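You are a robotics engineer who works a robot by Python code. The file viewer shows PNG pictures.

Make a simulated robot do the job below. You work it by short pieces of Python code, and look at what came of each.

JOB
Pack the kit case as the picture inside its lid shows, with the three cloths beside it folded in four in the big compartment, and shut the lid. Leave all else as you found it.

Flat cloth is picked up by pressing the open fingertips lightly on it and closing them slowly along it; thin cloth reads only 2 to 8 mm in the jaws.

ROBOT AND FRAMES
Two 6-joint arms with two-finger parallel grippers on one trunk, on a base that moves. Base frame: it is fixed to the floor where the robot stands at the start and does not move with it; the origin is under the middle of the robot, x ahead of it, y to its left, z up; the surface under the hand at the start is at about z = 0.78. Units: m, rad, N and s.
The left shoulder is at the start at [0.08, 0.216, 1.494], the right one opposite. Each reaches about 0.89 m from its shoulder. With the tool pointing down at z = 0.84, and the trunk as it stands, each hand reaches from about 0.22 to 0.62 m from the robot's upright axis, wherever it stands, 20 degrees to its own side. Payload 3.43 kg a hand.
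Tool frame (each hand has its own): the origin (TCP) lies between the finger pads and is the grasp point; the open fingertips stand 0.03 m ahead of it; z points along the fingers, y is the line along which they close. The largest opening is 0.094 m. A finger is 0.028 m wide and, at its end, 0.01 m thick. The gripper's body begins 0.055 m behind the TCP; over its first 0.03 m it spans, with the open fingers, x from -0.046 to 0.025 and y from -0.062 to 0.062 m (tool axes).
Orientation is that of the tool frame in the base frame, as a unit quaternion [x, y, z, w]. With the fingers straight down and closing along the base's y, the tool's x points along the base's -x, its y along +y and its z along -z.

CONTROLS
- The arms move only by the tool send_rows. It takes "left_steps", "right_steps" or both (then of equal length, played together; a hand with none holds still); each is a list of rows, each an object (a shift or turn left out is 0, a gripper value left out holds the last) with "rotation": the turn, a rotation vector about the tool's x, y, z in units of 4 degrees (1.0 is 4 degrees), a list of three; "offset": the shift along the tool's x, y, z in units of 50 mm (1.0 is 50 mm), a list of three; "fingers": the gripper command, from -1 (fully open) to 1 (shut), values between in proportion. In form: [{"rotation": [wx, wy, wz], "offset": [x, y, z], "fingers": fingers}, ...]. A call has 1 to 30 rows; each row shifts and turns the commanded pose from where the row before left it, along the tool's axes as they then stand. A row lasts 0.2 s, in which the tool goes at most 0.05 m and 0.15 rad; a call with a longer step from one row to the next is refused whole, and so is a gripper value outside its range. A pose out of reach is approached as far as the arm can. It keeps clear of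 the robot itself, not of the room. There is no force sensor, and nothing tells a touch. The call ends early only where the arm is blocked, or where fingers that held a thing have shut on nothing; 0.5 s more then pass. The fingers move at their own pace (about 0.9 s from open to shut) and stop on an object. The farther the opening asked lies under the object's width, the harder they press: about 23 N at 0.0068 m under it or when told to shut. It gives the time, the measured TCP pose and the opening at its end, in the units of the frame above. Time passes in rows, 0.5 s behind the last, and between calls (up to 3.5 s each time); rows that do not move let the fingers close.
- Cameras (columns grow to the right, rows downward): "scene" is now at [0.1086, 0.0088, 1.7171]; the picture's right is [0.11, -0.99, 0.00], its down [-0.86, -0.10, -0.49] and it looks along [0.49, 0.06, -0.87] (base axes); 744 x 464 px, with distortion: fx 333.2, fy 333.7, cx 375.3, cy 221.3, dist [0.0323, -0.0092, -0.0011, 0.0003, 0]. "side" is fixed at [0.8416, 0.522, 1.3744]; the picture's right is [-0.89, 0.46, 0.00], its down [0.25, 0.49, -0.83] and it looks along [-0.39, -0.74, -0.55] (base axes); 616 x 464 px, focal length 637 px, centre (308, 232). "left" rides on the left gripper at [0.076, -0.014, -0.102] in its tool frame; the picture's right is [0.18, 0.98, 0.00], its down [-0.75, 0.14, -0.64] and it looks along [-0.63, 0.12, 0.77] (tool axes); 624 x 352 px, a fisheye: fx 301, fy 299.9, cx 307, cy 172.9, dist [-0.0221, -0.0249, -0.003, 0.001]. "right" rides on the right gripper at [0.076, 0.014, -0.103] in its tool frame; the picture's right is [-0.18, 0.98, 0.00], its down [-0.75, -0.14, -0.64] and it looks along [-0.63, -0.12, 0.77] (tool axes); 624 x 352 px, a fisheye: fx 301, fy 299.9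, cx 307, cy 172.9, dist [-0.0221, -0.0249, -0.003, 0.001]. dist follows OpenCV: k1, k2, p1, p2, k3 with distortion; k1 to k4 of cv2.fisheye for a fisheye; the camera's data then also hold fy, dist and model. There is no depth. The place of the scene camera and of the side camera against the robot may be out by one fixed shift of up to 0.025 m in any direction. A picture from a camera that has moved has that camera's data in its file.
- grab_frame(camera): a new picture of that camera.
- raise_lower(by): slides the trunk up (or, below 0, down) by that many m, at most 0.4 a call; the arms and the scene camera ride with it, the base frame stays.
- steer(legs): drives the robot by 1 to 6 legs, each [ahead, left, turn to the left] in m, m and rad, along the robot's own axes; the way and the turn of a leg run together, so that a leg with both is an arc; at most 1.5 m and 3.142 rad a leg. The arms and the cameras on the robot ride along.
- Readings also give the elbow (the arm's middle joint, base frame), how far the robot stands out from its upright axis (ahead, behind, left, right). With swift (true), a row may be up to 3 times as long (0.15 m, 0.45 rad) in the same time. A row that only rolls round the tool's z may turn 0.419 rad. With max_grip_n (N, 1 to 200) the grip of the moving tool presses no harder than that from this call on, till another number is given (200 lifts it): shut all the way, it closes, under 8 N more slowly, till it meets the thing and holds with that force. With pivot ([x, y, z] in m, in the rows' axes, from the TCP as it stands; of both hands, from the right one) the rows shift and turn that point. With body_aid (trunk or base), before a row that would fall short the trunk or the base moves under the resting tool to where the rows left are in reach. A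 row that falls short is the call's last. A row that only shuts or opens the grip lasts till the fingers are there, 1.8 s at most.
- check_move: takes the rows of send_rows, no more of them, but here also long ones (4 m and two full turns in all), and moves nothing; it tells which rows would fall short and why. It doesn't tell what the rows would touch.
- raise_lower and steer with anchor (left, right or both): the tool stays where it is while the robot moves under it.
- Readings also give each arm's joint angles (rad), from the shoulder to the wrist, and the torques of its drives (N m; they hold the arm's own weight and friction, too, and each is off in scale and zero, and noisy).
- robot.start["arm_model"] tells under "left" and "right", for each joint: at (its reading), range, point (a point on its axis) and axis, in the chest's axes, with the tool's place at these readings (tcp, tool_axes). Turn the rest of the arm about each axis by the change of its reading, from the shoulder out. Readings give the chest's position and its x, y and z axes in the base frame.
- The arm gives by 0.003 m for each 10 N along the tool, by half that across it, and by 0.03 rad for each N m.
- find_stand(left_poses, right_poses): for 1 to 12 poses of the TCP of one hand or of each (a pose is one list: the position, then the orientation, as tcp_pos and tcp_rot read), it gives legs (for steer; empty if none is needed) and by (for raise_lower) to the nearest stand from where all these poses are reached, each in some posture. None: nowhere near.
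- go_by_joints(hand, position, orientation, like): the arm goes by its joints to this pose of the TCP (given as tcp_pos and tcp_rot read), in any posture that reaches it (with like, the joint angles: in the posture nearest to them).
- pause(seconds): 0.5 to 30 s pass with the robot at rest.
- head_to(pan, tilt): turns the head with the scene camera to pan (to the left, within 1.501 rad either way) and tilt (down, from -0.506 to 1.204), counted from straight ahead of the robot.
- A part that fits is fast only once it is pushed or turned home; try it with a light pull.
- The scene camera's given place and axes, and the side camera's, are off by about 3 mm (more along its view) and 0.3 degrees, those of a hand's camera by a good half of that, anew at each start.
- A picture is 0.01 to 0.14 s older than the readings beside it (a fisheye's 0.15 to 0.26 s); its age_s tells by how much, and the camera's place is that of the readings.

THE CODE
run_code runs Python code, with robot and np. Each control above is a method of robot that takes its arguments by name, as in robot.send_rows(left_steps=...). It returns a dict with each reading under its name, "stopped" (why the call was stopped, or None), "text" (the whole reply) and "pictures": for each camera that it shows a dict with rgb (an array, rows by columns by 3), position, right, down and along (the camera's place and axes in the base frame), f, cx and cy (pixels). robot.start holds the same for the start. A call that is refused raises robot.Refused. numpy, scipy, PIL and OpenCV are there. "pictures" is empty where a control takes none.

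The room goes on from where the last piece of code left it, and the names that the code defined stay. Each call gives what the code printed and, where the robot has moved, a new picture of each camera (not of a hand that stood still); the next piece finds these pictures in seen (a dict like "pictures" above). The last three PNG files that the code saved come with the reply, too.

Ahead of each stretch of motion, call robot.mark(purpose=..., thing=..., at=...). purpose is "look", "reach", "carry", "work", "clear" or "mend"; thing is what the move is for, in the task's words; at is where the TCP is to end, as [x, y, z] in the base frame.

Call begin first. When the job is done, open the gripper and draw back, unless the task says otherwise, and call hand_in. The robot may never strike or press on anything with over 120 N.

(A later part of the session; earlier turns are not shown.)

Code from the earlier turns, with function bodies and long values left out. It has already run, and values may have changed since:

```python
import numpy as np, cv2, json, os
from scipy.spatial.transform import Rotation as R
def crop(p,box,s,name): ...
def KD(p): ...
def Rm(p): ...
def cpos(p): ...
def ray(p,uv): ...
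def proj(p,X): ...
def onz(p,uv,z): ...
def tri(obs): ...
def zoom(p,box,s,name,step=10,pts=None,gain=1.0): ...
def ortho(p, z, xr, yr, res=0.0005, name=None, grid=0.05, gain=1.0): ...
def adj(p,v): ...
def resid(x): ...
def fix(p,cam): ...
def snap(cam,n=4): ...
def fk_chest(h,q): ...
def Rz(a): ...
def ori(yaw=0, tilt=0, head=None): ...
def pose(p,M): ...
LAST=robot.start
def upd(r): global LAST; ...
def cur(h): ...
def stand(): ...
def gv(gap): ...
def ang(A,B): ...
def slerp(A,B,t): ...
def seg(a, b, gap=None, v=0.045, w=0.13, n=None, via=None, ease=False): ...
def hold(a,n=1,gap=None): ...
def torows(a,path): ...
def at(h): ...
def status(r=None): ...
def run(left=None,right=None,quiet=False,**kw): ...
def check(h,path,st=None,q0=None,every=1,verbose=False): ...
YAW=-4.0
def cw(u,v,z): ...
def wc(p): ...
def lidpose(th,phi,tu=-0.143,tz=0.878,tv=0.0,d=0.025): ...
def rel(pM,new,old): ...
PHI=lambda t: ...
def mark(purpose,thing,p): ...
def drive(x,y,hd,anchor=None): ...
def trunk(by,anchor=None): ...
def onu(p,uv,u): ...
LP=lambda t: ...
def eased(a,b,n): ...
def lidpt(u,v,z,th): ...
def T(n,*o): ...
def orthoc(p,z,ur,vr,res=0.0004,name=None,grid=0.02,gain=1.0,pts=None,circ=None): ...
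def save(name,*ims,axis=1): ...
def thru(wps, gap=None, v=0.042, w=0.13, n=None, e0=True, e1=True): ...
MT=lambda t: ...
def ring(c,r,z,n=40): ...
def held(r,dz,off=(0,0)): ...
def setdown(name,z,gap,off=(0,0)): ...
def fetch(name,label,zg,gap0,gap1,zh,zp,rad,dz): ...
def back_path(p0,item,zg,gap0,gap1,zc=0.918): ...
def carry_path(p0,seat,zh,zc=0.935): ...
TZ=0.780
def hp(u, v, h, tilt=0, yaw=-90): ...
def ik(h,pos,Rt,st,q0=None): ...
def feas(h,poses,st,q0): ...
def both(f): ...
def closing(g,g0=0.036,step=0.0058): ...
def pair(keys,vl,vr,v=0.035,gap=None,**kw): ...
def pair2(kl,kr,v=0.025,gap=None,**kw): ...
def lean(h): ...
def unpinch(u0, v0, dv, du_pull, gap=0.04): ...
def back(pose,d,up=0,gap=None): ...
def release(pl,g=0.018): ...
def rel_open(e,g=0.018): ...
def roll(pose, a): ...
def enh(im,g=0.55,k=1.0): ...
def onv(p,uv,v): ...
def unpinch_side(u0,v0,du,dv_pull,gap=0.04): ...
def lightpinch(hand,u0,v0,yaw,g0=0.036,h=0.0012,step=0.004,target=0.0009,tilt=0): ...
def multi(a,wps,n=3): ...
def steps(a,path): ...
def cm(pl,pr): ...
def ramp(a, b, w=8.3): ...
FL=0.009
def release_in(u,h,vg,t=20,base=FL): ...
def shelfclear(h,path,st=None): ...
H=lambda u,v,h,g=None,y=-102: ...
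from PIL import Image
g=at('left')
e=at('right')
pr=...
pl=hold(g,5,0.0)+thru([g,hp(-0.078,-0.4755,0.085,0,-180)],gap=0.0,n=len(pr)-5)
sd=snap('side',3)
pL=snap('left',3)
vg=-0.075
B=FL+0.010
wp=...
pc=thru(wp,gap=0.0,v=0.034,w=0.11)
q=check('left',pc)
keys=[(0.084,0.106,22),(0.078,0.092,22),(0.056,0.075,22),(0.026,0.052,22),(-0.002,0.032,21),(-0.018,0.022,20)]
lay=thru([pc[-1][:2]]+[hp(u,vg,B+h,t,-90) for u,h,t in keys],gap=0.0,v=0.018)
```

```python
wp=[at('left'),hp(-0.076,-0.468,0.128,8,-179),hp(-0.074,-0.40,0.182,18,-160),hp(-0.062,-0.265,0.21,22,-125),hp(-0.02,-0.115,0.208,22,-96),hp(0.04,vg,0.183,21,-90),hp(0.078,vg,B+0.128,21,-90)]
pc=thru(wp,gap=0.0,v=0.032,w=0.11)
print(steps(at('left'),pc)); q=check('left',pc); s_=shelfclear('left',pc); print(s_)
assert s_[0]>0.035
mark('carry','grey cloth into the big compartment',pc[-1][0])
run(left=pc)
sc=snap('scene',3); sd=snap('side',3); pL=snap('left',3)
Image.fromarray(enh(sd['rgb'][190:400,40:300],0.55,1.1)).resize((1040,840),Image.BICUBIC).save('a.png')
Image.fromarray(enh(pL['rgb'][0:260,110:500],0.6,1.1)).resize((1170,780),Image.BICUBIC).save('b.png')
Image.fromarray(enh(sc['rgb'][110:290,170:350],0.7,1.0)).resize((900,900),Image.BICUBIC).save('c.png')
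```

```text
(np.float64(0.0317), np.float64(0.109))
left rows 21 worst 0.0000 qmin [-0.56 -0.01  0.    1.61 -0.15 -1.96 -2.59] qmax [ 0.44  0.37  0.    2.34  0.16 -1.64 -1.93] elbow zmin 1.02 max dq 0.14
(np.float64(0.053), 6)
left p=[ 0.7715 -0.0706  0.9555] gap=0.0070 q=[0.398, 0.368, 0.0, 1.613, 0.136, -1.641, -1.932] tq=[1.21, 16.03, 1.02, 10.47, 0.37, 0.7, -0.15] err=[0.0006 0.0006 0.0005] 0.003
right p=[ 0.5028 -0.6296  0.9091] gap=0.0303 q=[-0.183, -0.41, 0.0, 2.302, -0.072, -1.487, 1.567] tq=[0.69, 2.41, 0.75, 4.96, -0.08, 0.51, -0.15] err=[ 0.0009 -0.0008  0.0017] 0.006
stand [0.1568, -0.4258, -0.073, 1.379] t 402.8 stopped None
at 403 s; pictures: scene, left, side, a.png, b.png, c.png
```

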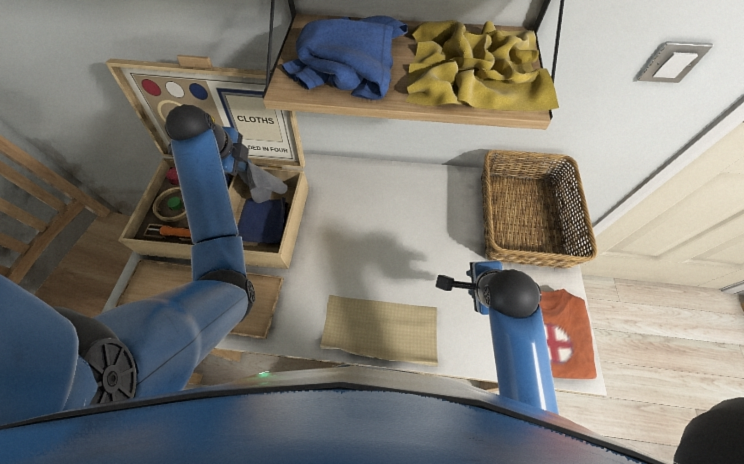

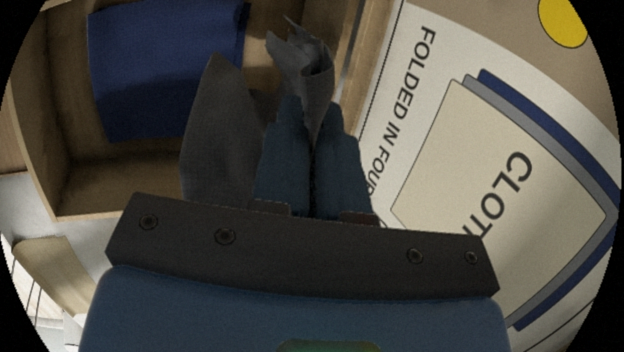

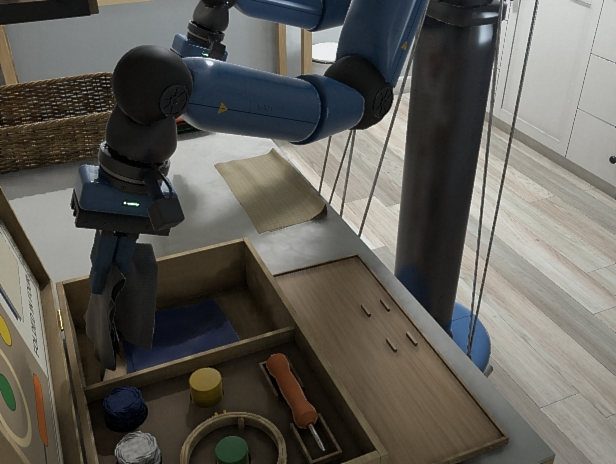

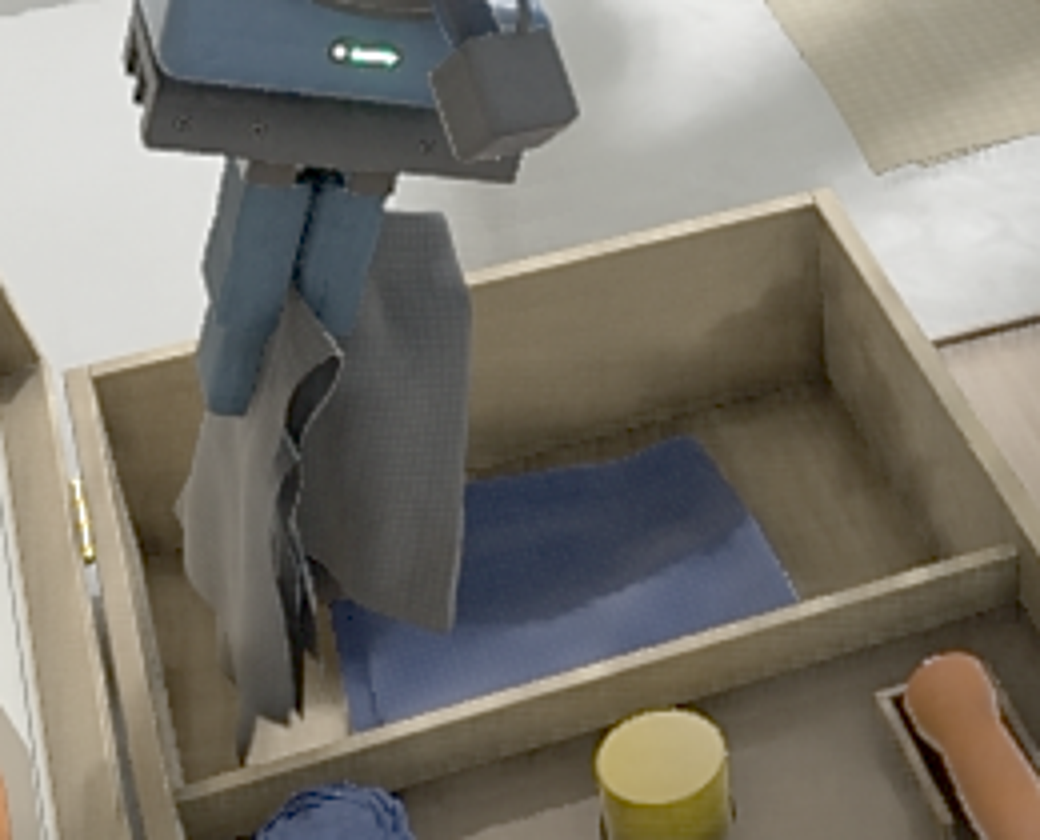

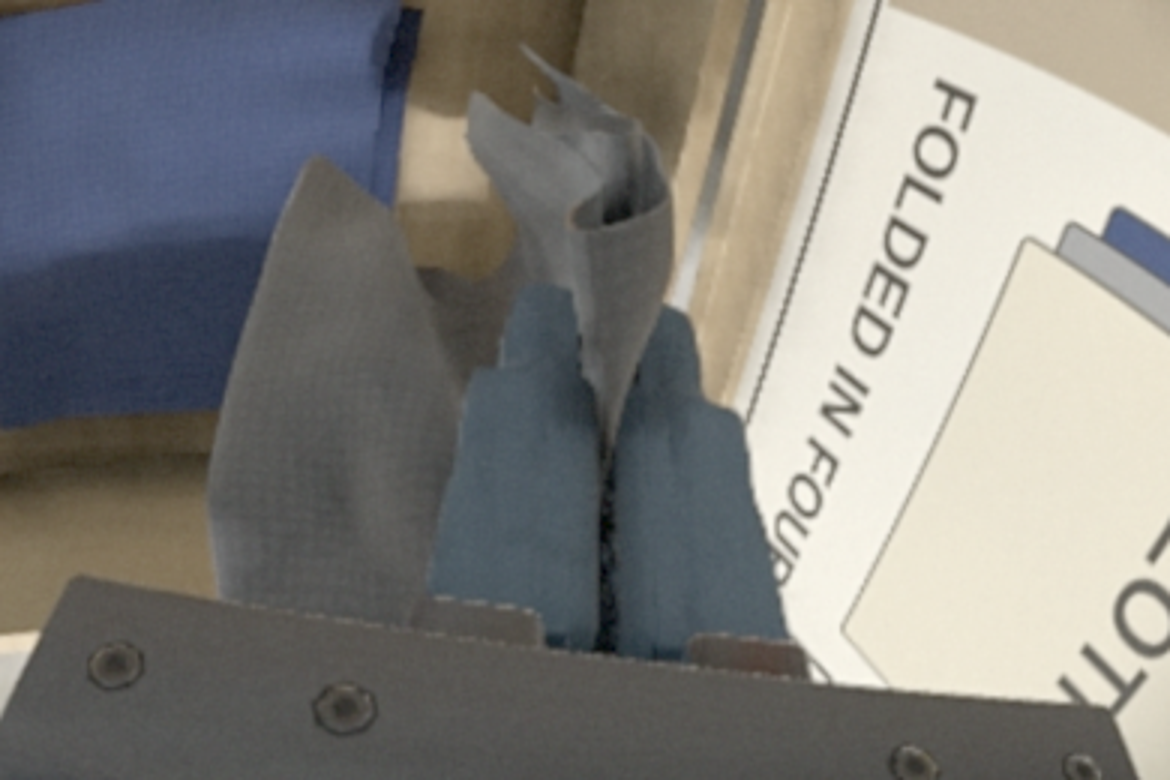

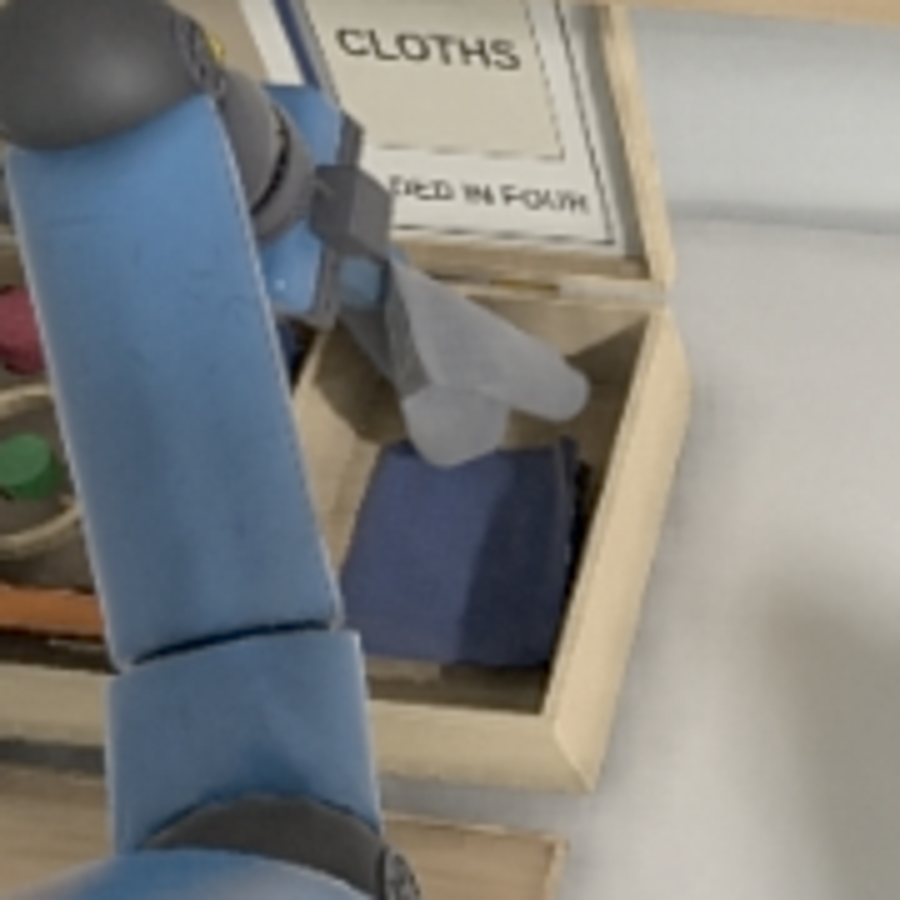

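```python
T('near half lower corner',(sd,(152.5,348)),(pL,(216,51.7)))
T('same w scene',(sd,(152.5,348)),(pL,(216,51.7)),(sc,(257,203)))
T('near half fold edge',(sd,(157.5,263)),(pL,(179.5,165)))
T('crest left end',(sd,(125,279)),(pL,(302,76)))
T('low corner a',(sd,(101,380)),(pL,(284,15)))
T('low corner b',(sd,(119,354)),(pL,(268,31)))
print(np.round(wc(onz(sc,(287,190),0.83)),3),np.round(wc(onz(sc,(287,190),0.85)),3))
Image.fromarray(enh(sd['rgb'][220:390,70:190],0.45,1.3)).resize((840,1190),Image.BICUBIC).save('a.png')
Image.fromarray(enh(sc['rgb'][150:225,225:305],0.7,1.1)).resize((960,900),Image.BICUBIC).save('b.png')
pR=snap('right',3)
Image.fromarray(enh(pL['rgb'][0:220,150:370],0.45,1.3)).resize((990,990),Image.BICUBIC).save('c.png')
```

```text
near half lower corner [ 0.7435 -0.0649  0.8281] [ 0.0395 -0.0706  0.8281] [[-1.8, -0.1], [-2.5, -0.8]]
same w scene [ 0.7439 -0.0746  0.8155] [ 0.0406 -0.0803  0.8155] [[-2.9, 2.7], [-3.2, 5.6], [-1.4, 0.2]]
near half fold edge [ 0.715  -0.0874  0.9293] [ 0.0126 -0.0951  0.9293] [[-0.1, -0.0], [-0.1, -0.0]]
crest left end [ 0.7615 -0.031   0.9613] [ 0.0551 -0.0355  0.9613] [[-0.0, -0.0], [0.0, -0.0]]
low corner a [ 0.8029 -0.0414  0.8233] [ 0.0971 -0.0431  0.8233] [[4.7, 0.9], [6.0, 3.0]]
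low corner b [ 0.7804 -0.0459  0.8508] [ 0.075  -0.0491  0.8508] [[1.6, 0.3], [2.4, 1.1]]
[ 0.083 -0.161  0.83 ] [ 0.07  -0.169  0.85 ]
at 403 s; pictures: a.png, b.png, c.png
```

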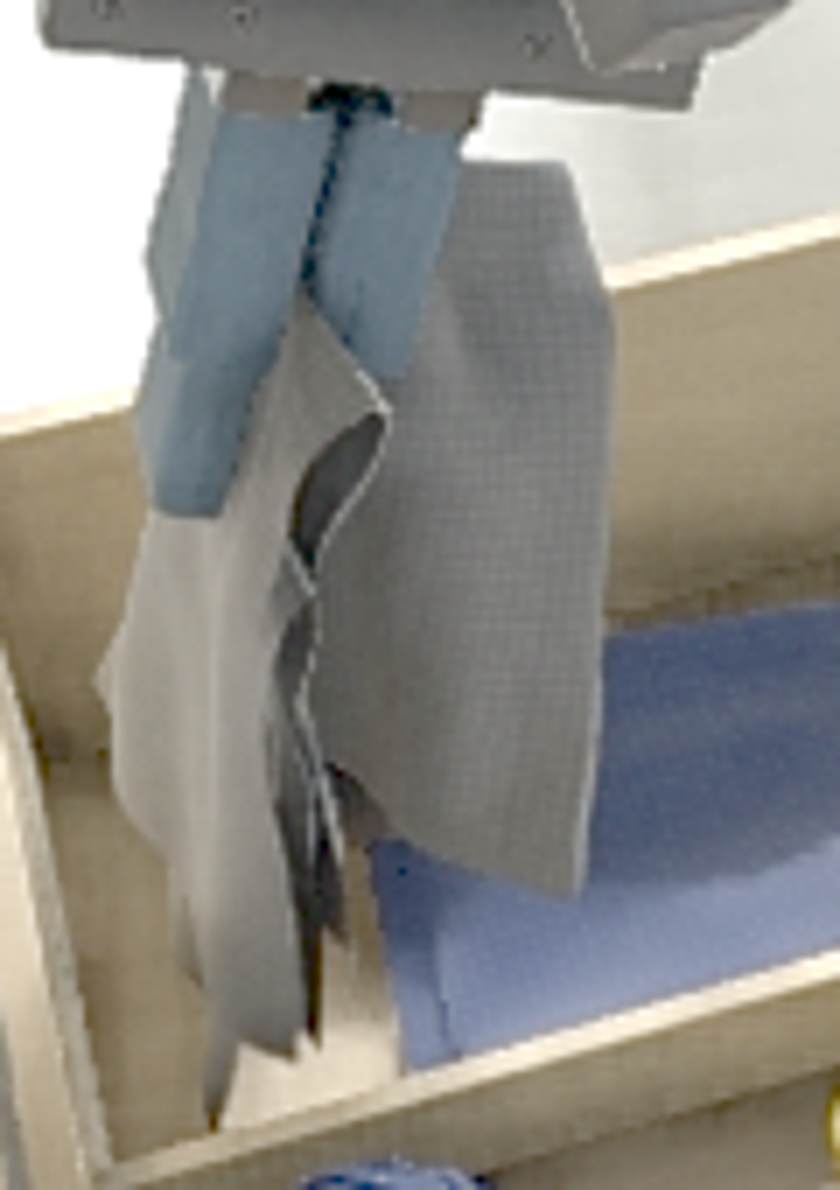

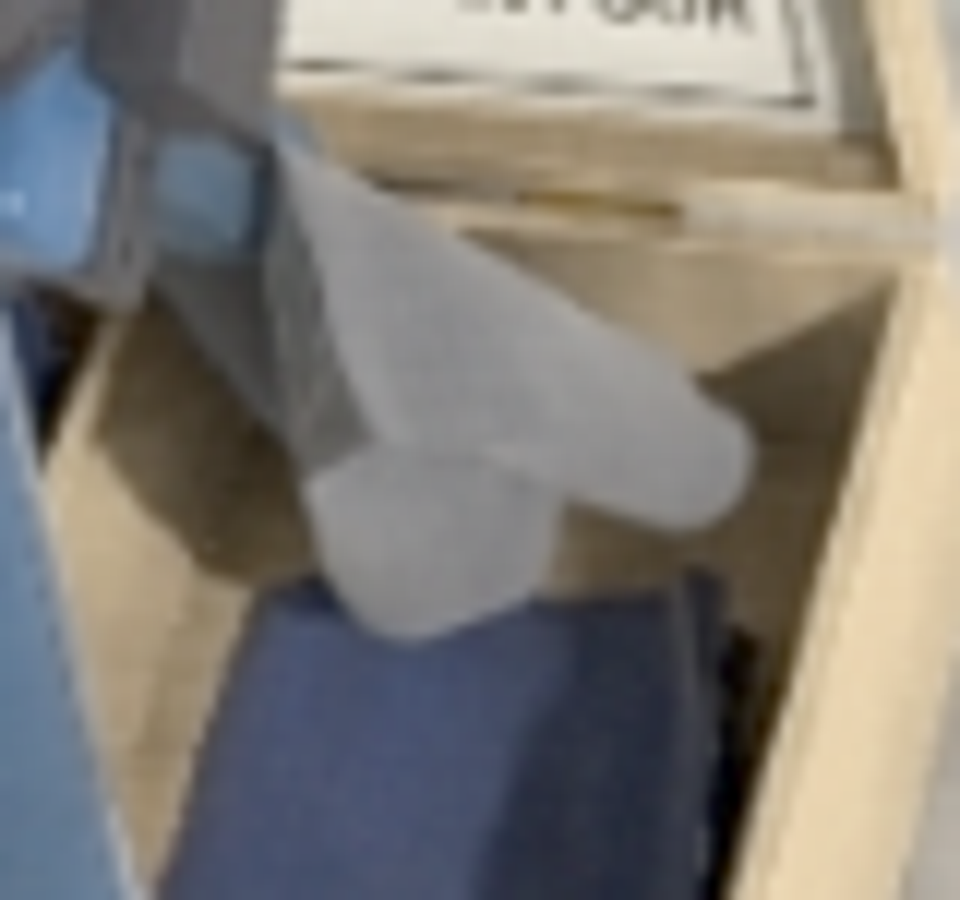

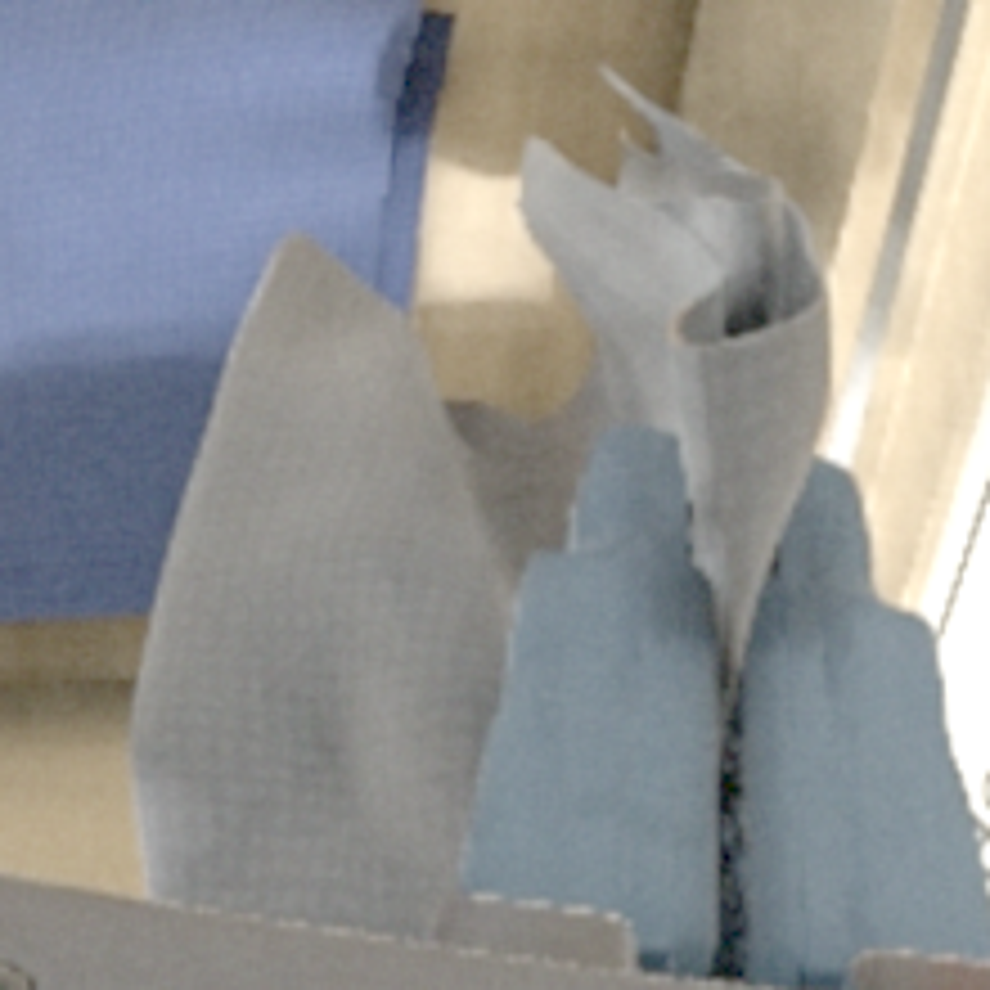

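```python
UAX=cw(1,0,0)-cw(0,0,0)
def hpr(u,v,h,tilt=0,yaw=-90,roll=0):
    M=R.from_rotvec(UAX*np.radians(roll)).as_matrix()@ori(YAW+yaw,tilt,YAW); return (cw(u,v,TZ+h)-0.03*M[:,2],M)
for tl,ro in [(0,0),(-5,18),(-8,20),(0,20),(-5,25)]:
    g=hpr(0.05,-0.085,0.168,tl,-90,ro)
    p=thru([at('left'),g],gap=0.0,v=0.02,w=0.08)
    print(tl,ro); check('left',p); print(shelfclear('left',p))
    q,e,el,wr=ik('left',g[0],g[1],stand(),np.array(LAST['left_joint angles'])); print(np.round(wc(wr),3),q.round(2))
```

```text
0 0
left rows 6 worst 0.0000 qmin [ 0.34  0.39  0.    1.47 -0.   -2.   -1.93] qmax [ 0.39  0.53  0.    1.6   0.12 -1.69 -1.91] elbow zmin 1.06 max dq 0.08
(np.float64(0.073), 5)
[ 0.05  -0.085  1.183] [ 0.34  0.53  0.    1.47 -0.   -2.   -1.91]
-5 18
left rows 9 worst 0.0000 qmin [ 0.19  0.38  0.    1.44 -0.35 -1.97 -1.92] qmax [ 0.38  0.52  0.    1.61  0.1  -1.67 -1.88] elbow zmin 1.06 max dq 0.07
(np.float64(0.011), 8)
[ 0.07  -0.157  1.171] [ 0.19  0.52  0.    1.44 -0.35 -1.97 -1.89]
-8 20
left rows 9 worst 0.0000 qmin [ 0.18  0.38  0.    1.38 -0.4  -1.98 -1.92] qmax [ 0.38  0.55  0.    1.61  0.09 -1.67 -1.87] elbow zmin 1.06 max dq 0.07
(np.float64(0.006), 8)
[ 0.083 -0.165  1.167] [ 0.18  0.55  0.    1.38 -0.4  -1.98 -1.87]
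0 20
left rows 8 worst 0.0000 qmin [ 0.19  0.37  0.    1.54 -0.36 -1.91 -1.92] qmax [ 0.38  0.46  0.    1.62  0.09 -1.67 -1.89] elbow zmin 1.06 max dq 0.08
(np.float64(0.007), 7)
[ 0.05  -0.165  1.169] [ 0.19  0.46  0.    1.54 -0.36 -1.91 -1.89]
-5 25
left rows 10 worst 0.0000 qmin [ 0.14  0.37  0.    1.44 -0.48 -1.93 -1.92] qmax [ 0.38  0.5   0.    1.61  0.09 -1.66 -1.87] elbow zmin 1.06 max dq 0.07
(np.float64(-0.006), 9)
[ 0.07  -0.184  1.16 ] [ 0.14  0.5   0.    1.44 -0.48 -1.93 -1.87]
at 403 s; pictures: none, as the robot has not moved
```

```python
st0=list(stand())
for dz in (0,0.05,0.1):
  st=st0[:3]+[st0[3]+dz]
  for u,v,h,tl,ro in [(0.04,-0.075,0.16,-3,12),(0.03,-0.075,0.16,-6,14),(0.02,-0.075,0.16,-8,14),(0.0,-0.075,0.16,-8,14),(0.04,-0.05,0.2,-8,20),(0.04,-0.03,0.2,-8,25),(0.05,-0.075,0.15,-5,12)]:
    g=hpr(u,v,h,tl,-90,ro)
    q,e,el,wr=ik('left',g[0],g[1],st,np.array(LAST['left_joint angles']))
    print(dz,(u,v,h,tl,ro),'e %.4f'%e,'q5 %.2f'%q[5],'q3 %.2f'%q[3],np.round(wc(wr),3),shelfclear('left',[g+(0,)],st)[0])
```

```text
0 (0.04, -0.075, 0.16, -3, 12) e 0.0000 q5 -1.97 q3 1.49 [ 0.052 -0.124  1.17 ] 0.041
0 (0.03, -0.075, 0.16, -6, 14) e 0.0000 q5 -2.00 q3 1.48 [ 0.054 -0.132  1.167] 0.035
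0 (0.02, -0.075, 0.16, -8, 14) e 0.0056 q5 -2.01 q3 1.49 [ 0.051 -0.132  1.162] 0.037
0 (0.0, -0.075, 0.16, -8, 14) e 0.0119 q5 -2.01 q3 1.58 [ 0.028 -0.133  1.159] 0.04
0 (0.04, -0.05, 0.2, -8, 20) e 0.0079 q5 -2.01 q3 1.46 [ 0.071 -0.131  1.194] 0.03
0 (0.04, -0.03, 0.2, -8, 25) e 0.0000 q5 -1.99 q3 1.44 [ 0.073 -0.128  1.191] 0.031
0 (0.05, -0.075, 0.15, -5, 12) e 0.0000 q5 -1.94 q3 1.38 [ 0.07  -0.124  1.159] 0.042
0.05 (0.04, -0.075, 0.16, -3, 12) e 0.0000 q5 -1.83 q3 1.38 [ 0.052 -0.124  1.17 ] 0.04
0.05 (0.03, -0.075, 0.16, -6, 14) e 0.0000 q5 -1.86 q3 1.37 [ 0.054 -0.132  1.167] 0.033
0.05 (0.02, -0.075, 0.16, -8, 14) e 0.0000 q5 -1.90 q3 1.38 [ 0.053 -0.131  1.166] 0.034
0.05 (0.0, -0.075, 0.16, -8, 14) e 0.0000 q5 -1.93 q3 1.47 [ 0.033 -0.131  1.166] 0.038
0.05 (0.04, -0.05, 0.2, -8, 20) e 0.0000 q5 -1.92 q3 1.36 [ 0.073 -0.13   1.199] 0.03
0.05 (0.04, -0.03, 0.2, -8, 25) e 0.0000 q5 -1.87 q3 1.34 [ 0.073 -0.128  1.191] 0.031
0.05 (0.05, -0.075, 0.15, -5, 12) e 0.0000 q5 -1.80 q3 1.27 [ 0.07  -0.124  1.159] 0.039
0.1 (0.04, -0.075, 0.16, -3, 12) e 0.0000 q5 -1.68 q3 1.24 [ 0.052 -0.124  1.17 ] 0.039
0.1 (0.03, -0.075, 0.16, -6, 14) e 0.0000 q5 -1.72 q3 1.23 [ 0.054 -0.132  1.167] 0.032
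0.1 (0.02, -0.075, 0.16, -8, 14) e 0.0000 q5 -1.75 q3 1.24 [ 0.053 -0.131  1.166] 0.032
0.1 (0.0, -0.075, 0.16, -8, 14) e 0.0000 q5 -1.78 q3 1.33 [ 0.033 -0.131  1.166] 0.038
0.1 (0.04, -0.05, 0.2, -8, 20) e 0.0000 q5 -1.78 q3 1.23 [ 0.073 -0.13   1.199] 0.03
0.1 (0.04, -0.03, 0.2, -8, 25) e 0.0000 q5 -1.74 q3 1.21 [ 0.073 -0.128  1.191] 0.031
0.1 (0.05, -0.075, 0.15, -5, 12) e 0.0000 q5 -1.65 q3 1.11 [ 0.07  -0.124  1.159] 0.036
at 403 s; pictures: none, as the robot has not moved
```

```python
g=hpr(0.047,-0.080,0.155,-7,-90,13)
p=thru([at('left'),g],gap=0.0,v=0.02,w=0.10)
check('left',p); s_=shelfclear('left',p); print(s_,len(p))
assert s_[0]>0.025
mark('mend','grey cloth, let its flopped end hang flat',g[0])
run(left=p)
def look3():
    global sc,sd,pL
    sc=snap('scene',3); sd=snap('side',3); pL=snap('left',3)
    Image.fromarray(enh(sd['rgb'][190:400,40:300],0.55,1.1)).resize((1040,840),Image.BICUBIC).save('a.png')
    Image.fromarray(enh(pL['rgb'][0:260,110:500],0.6,1.1)).resize((1170,780),Image.BICUBIC).save('b.png')
    Image.fromarray(enh(sc['rgb'][130:280,190:340],0.7,1.0)).resize((900,900),Image.BICUBIC).save('c.png')
look3()
```

```text
left rows 7 worst 0.0000 qmin [ 0.24  0.38  0.    1.38 -0.27 -1.97 -1.92] qmax [ 0.38  0.54  0.    1.6   0.09 -1.68 -1.89] elbow zmin 1.06 max dq 0.07
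(np.float64(0.034), 6) 7
left p=[ 0.7537 -0.0813  0.9646] gap=0.0070 q=[0.239, 0.543, 0.0, 1.381, -0.272, -1.974, -1.897] tq=[0.46, 19.31, 0.53, 9.52, -0.14, 0.13, -0.08] err=[0.0002 0.0004 0.0006] 0.005
right p=[ 0.5029 -0.6296  0.909 ] gap=0.0303 q=[-0.183, -0.41, 0.0, 2.302, -0.072, -1.487, 1.567] tq=[0.71, 2.29, 0.82, 4.93, -0.04, 0.49, -0.17] err=[ 0.001  -0.0008  0.0016] 0.009
stand [0.1568, -0.4258, -0.073, 1.3789] t 405.0 stopped None
at 406 s; pictures: scene, left, side, a.png, b.png, c.png
```

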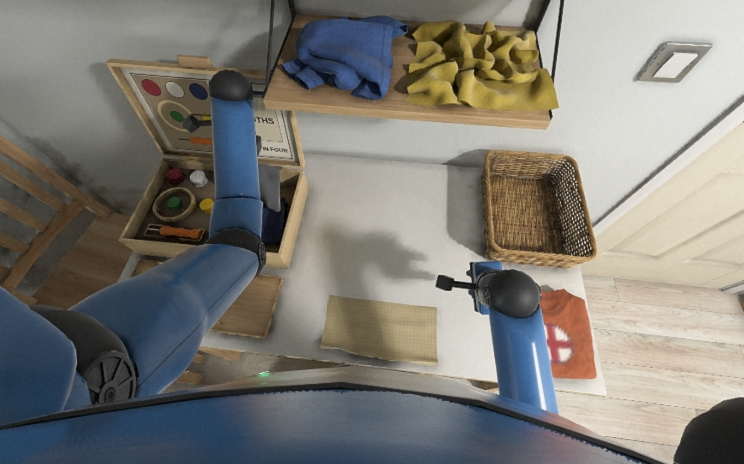

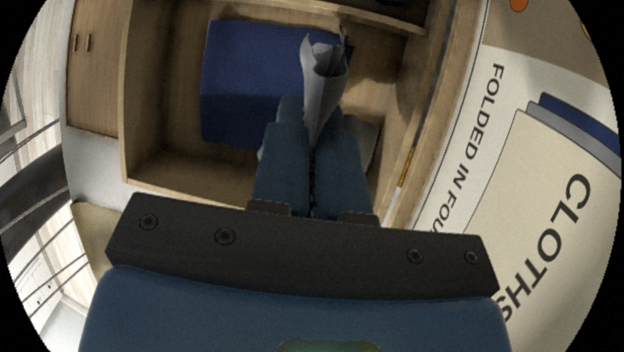

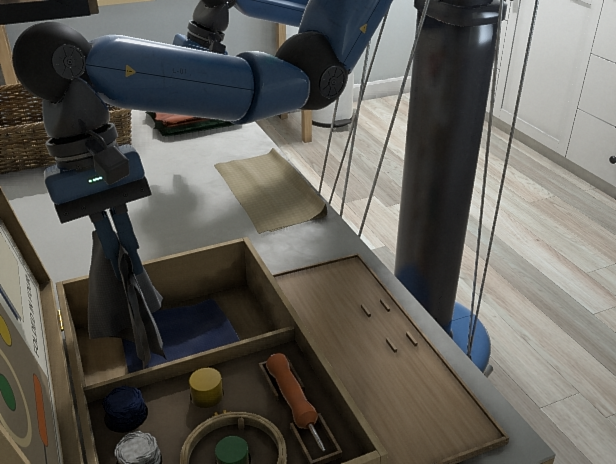

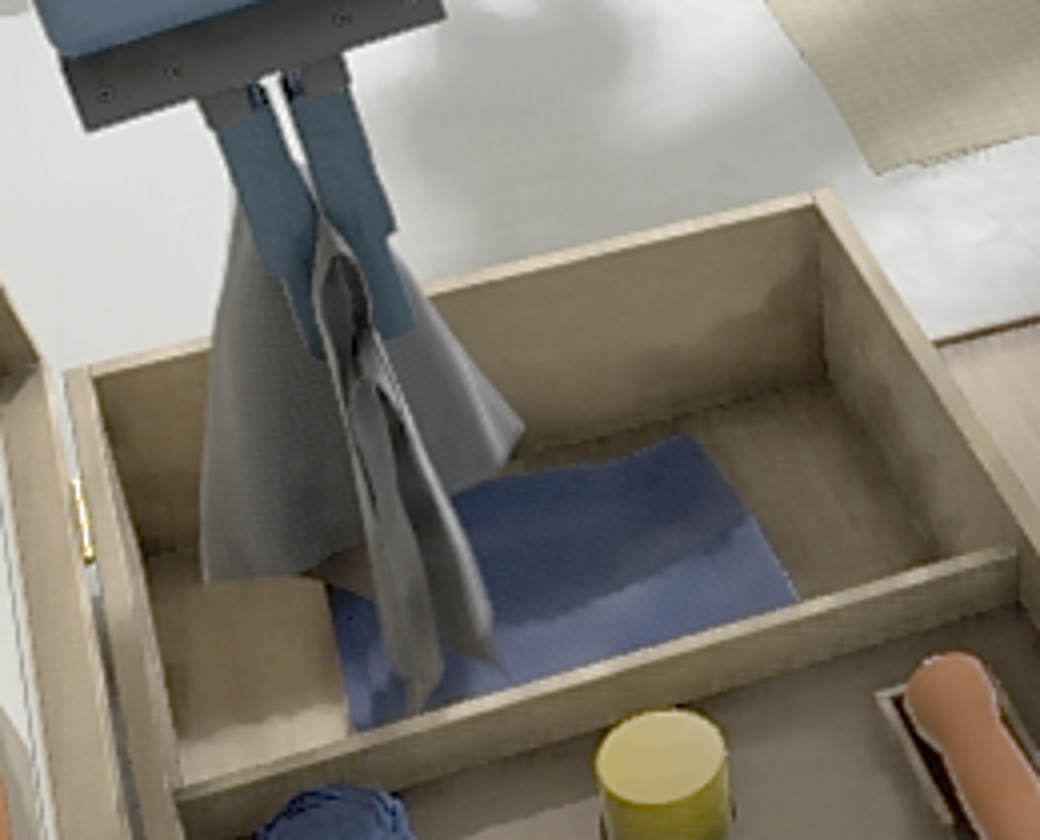

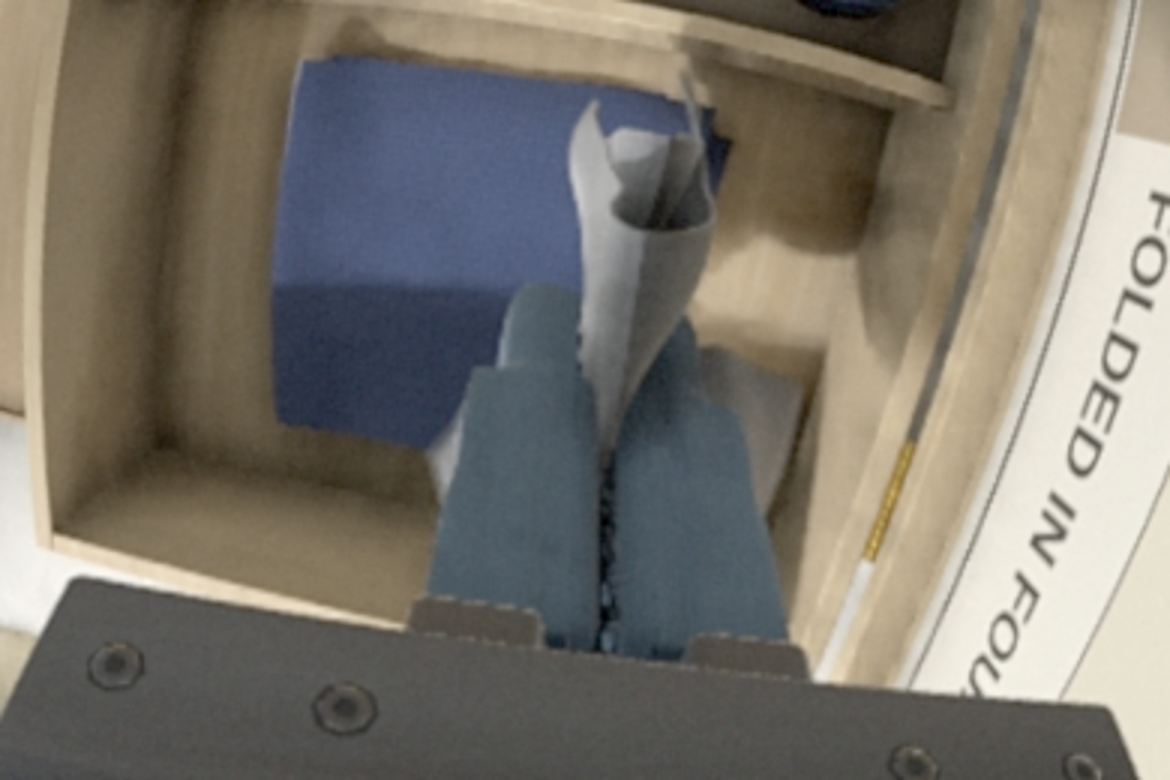

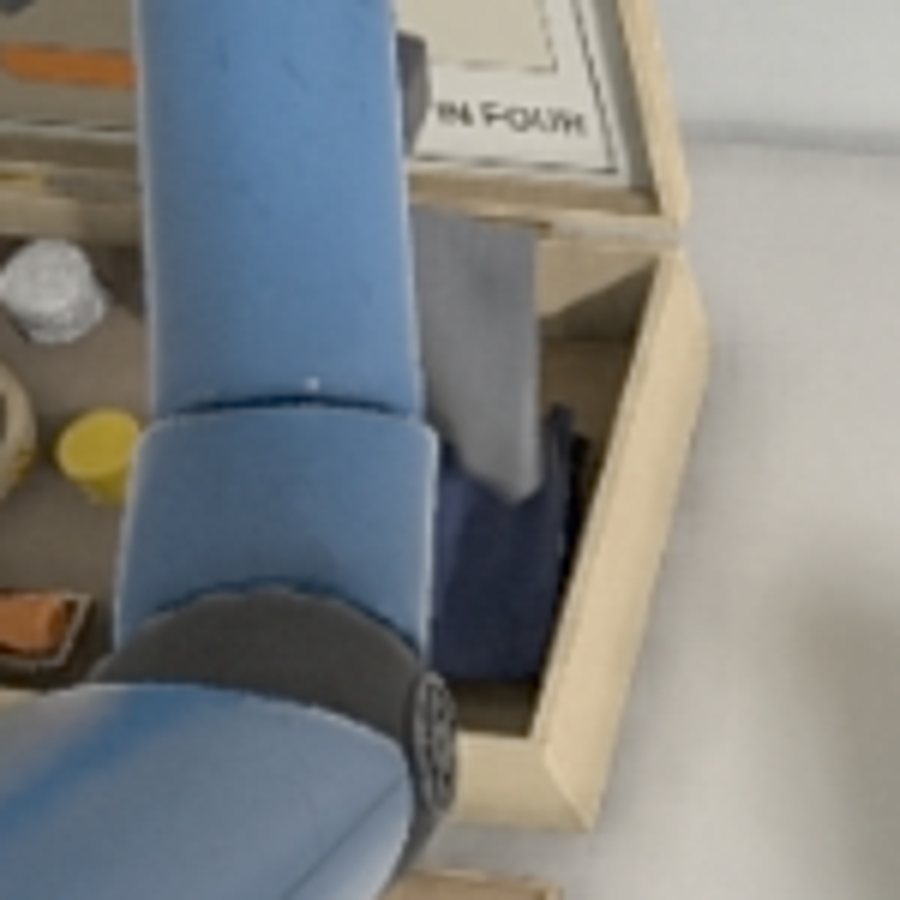

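```python
keys=[(0.074,-0.080,0.124,-1,10),(0.084,-0.078,0.104,2,7),(0.074,-0.076,0.087,3,3),(0.052,-0.075,0.072,6,0),(0.022,-0.075,0.053,10,0),(-0.008,-0.075,0.034,16,0),(-0.027,-0.075,0.024,20,0)]
lay=thru([at('left')]+[hpr(u,v,B+h,t,-90,ro) for u,v,h,t,ro in keys],gap=0.0,v=0.016,w=0.06)
check('left',lay); s_=shelfclear('left',lay); print(s_,len(lay))
assert s_[0]>0.025
mark('carry','grey cloth, lay it on the blue one',lay[-1][0])
run(left=lay)
look3()
```

```text
left rows 14 worst 0.0000 qmin [ 0.24  0.06  0.    1.28 -0.24 -1.94 -2.06] qmax [ 0.5   0.55  0.    1.7   0.17 -1.45 -1.88] elbow zmin 1.02 max dq 0.07
(np.float64(0.035), 0) 14
left p=[ 0.6666 -0.0634  0.8515] gap=0.0070 q=[0.501, 0.061, 0.0, 1.702, 0.162, -1.45, -2.063] tq=[0.85, 11.57, 0.15, 11.08, 0.44, 0.54, -0.17] err=[0.     0.0005 0.0003] 0.006
right p=[ 0.5028 -0.6296  0.9091] gap=0.0303 q=[-0.183, -0.41, 0.0, 2.302, -0.072, -1.487, 1.567] tq=[0.55, 2.13, 0.8, 5.03, -0.11, 0.51, -0.15] err=[ 0.0009 -0.0008  0.0017] 0.006
stand [0.1567, -0.4258, -0.073, 1.379] t 409.0 stopped None
at 409 s; pictures: scene, left, side, a.png, b.png, c.png
```

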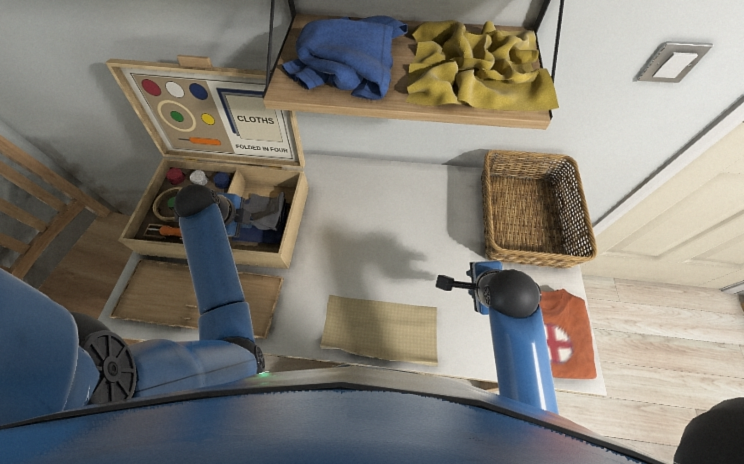

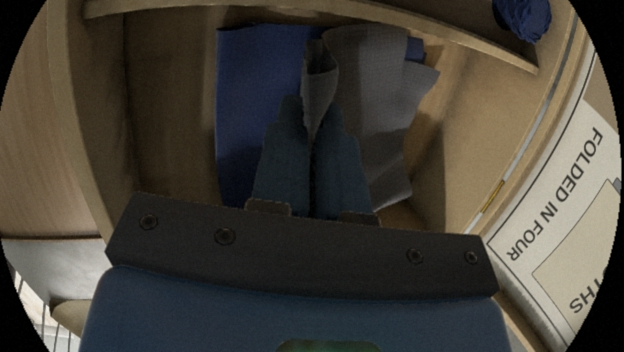

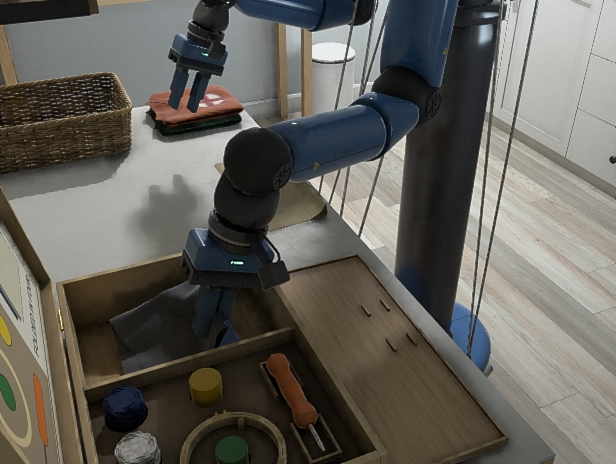

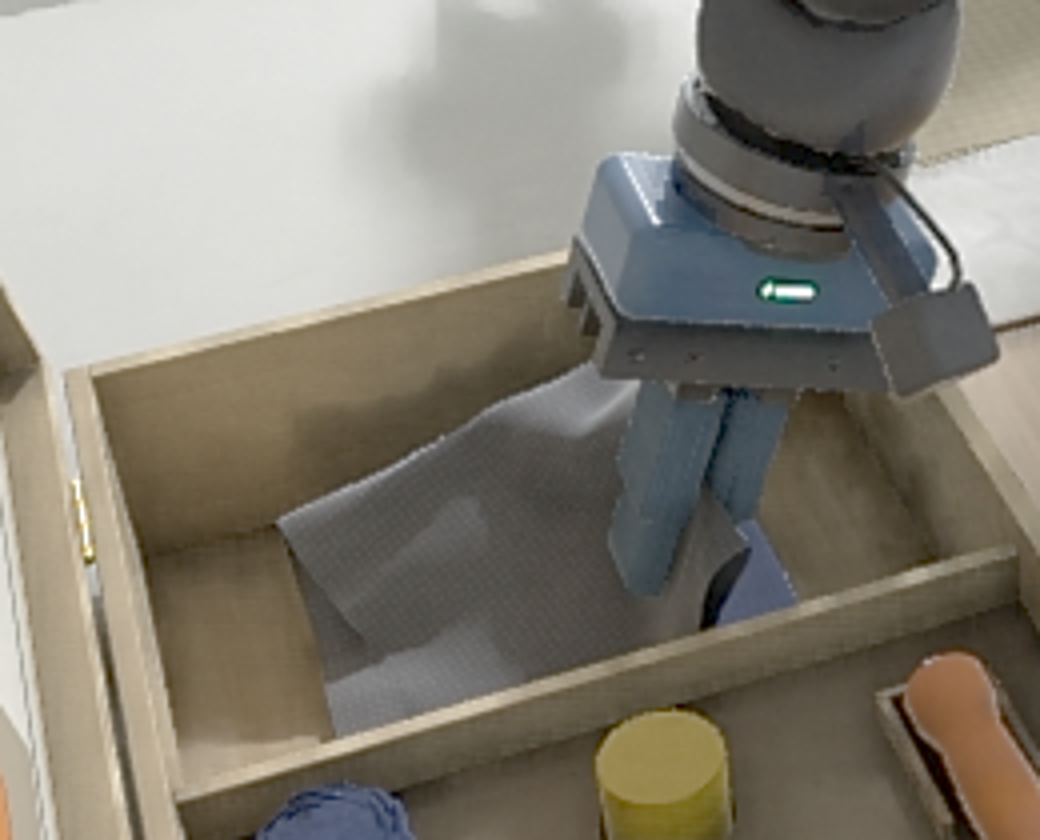

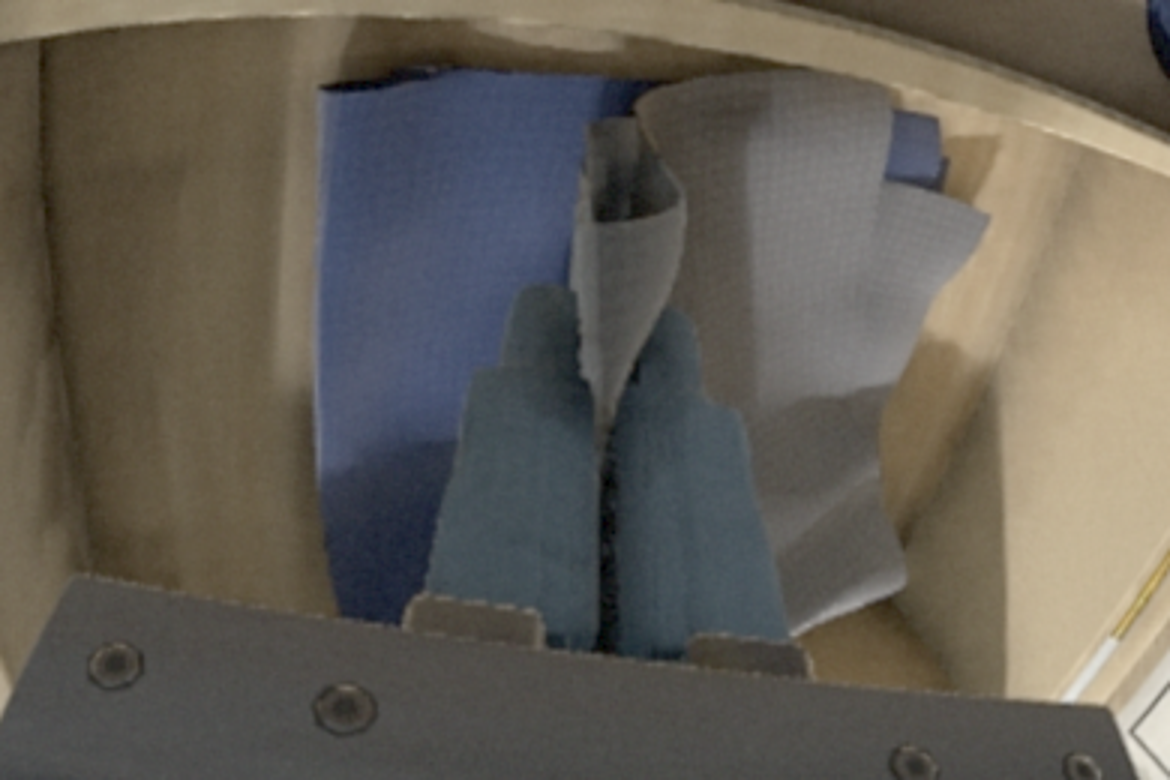

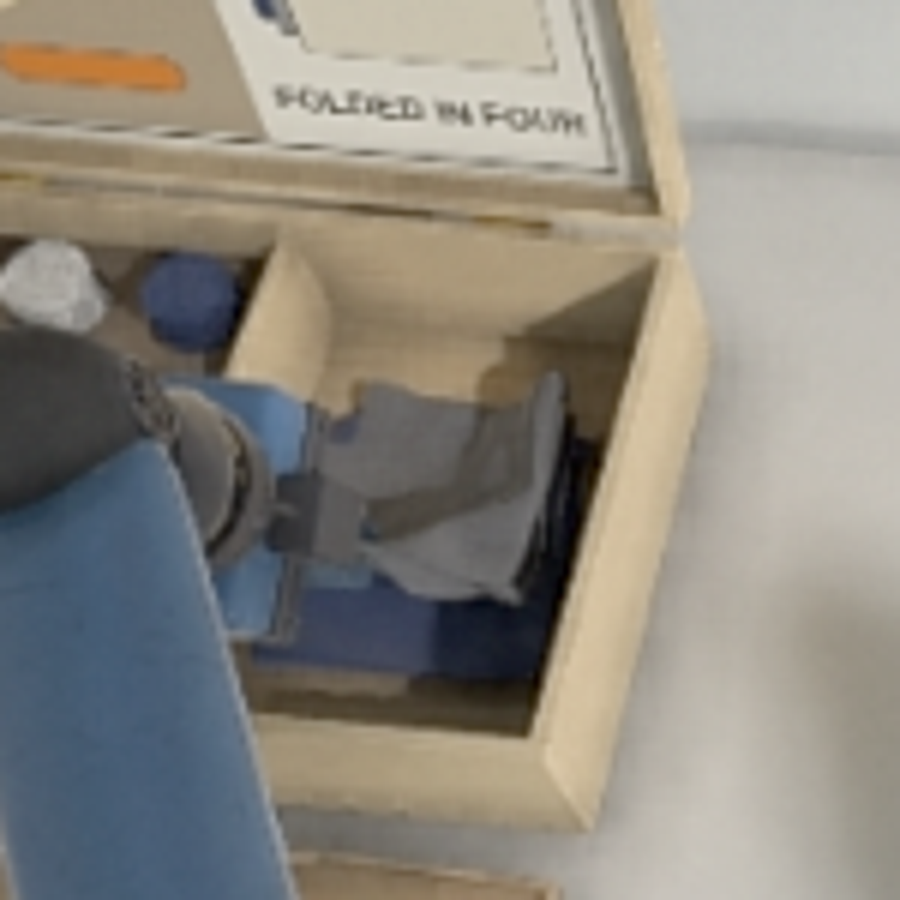

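```python
sc=snap('scene',8); sd=snap('side',6); pL=snap('left',5)
Image.fromarray(enh(sc['rgb'][185:250,235:300],0.5,1.15)).resize((1040,1040),Image.BICUBIC).save('a.png')
Image.fromarray(enh(sd['rgb'][270:385,95:250],0.42,1.2)).resize((1240,920),Image.BICUBIC).save('b.png')
T('top far right corner',(sd,(109.5,320.5)),(pL,(411.5,194)),(sc,(283,191.5)))
T('crest right end',(sd,(188,281)),(sc,(276,230.5)))
for px in [(439.5,71.5),(407,29),(424,39)]: print(px,np.round(wc(onz(pL,px,0.80)),3),np.round(wc(onz(pL,px,0.81)),3))
```

```text
top far right corner [ 0.7779 -0.1441  0.8232] [ 0.0793 -0.1472  0.8232] [[-2.3, 0.3], [-0.9, 1.6], [-0.6, 0.7]]
crest right end [ 0.659  -0.1545  0.835 ] [-0.0385 -0.1659  0.835 ] [[5.0, 1.1], [1.4, -2.3]]
(439.5, 71.5) [ 0.077 -0.046  0.8  ] [ 0.066 -0.043  0.81 ]
(407, 29) [ 0.035 -0.022  0.8  ] [ 0.027 -0.02   0.81 ]
(424, 39) [ 0.052 -0.026  0.8  ] [ 0.042 -0.024  0.81 ]
at 409 s; pictures: a.png, b.png
```

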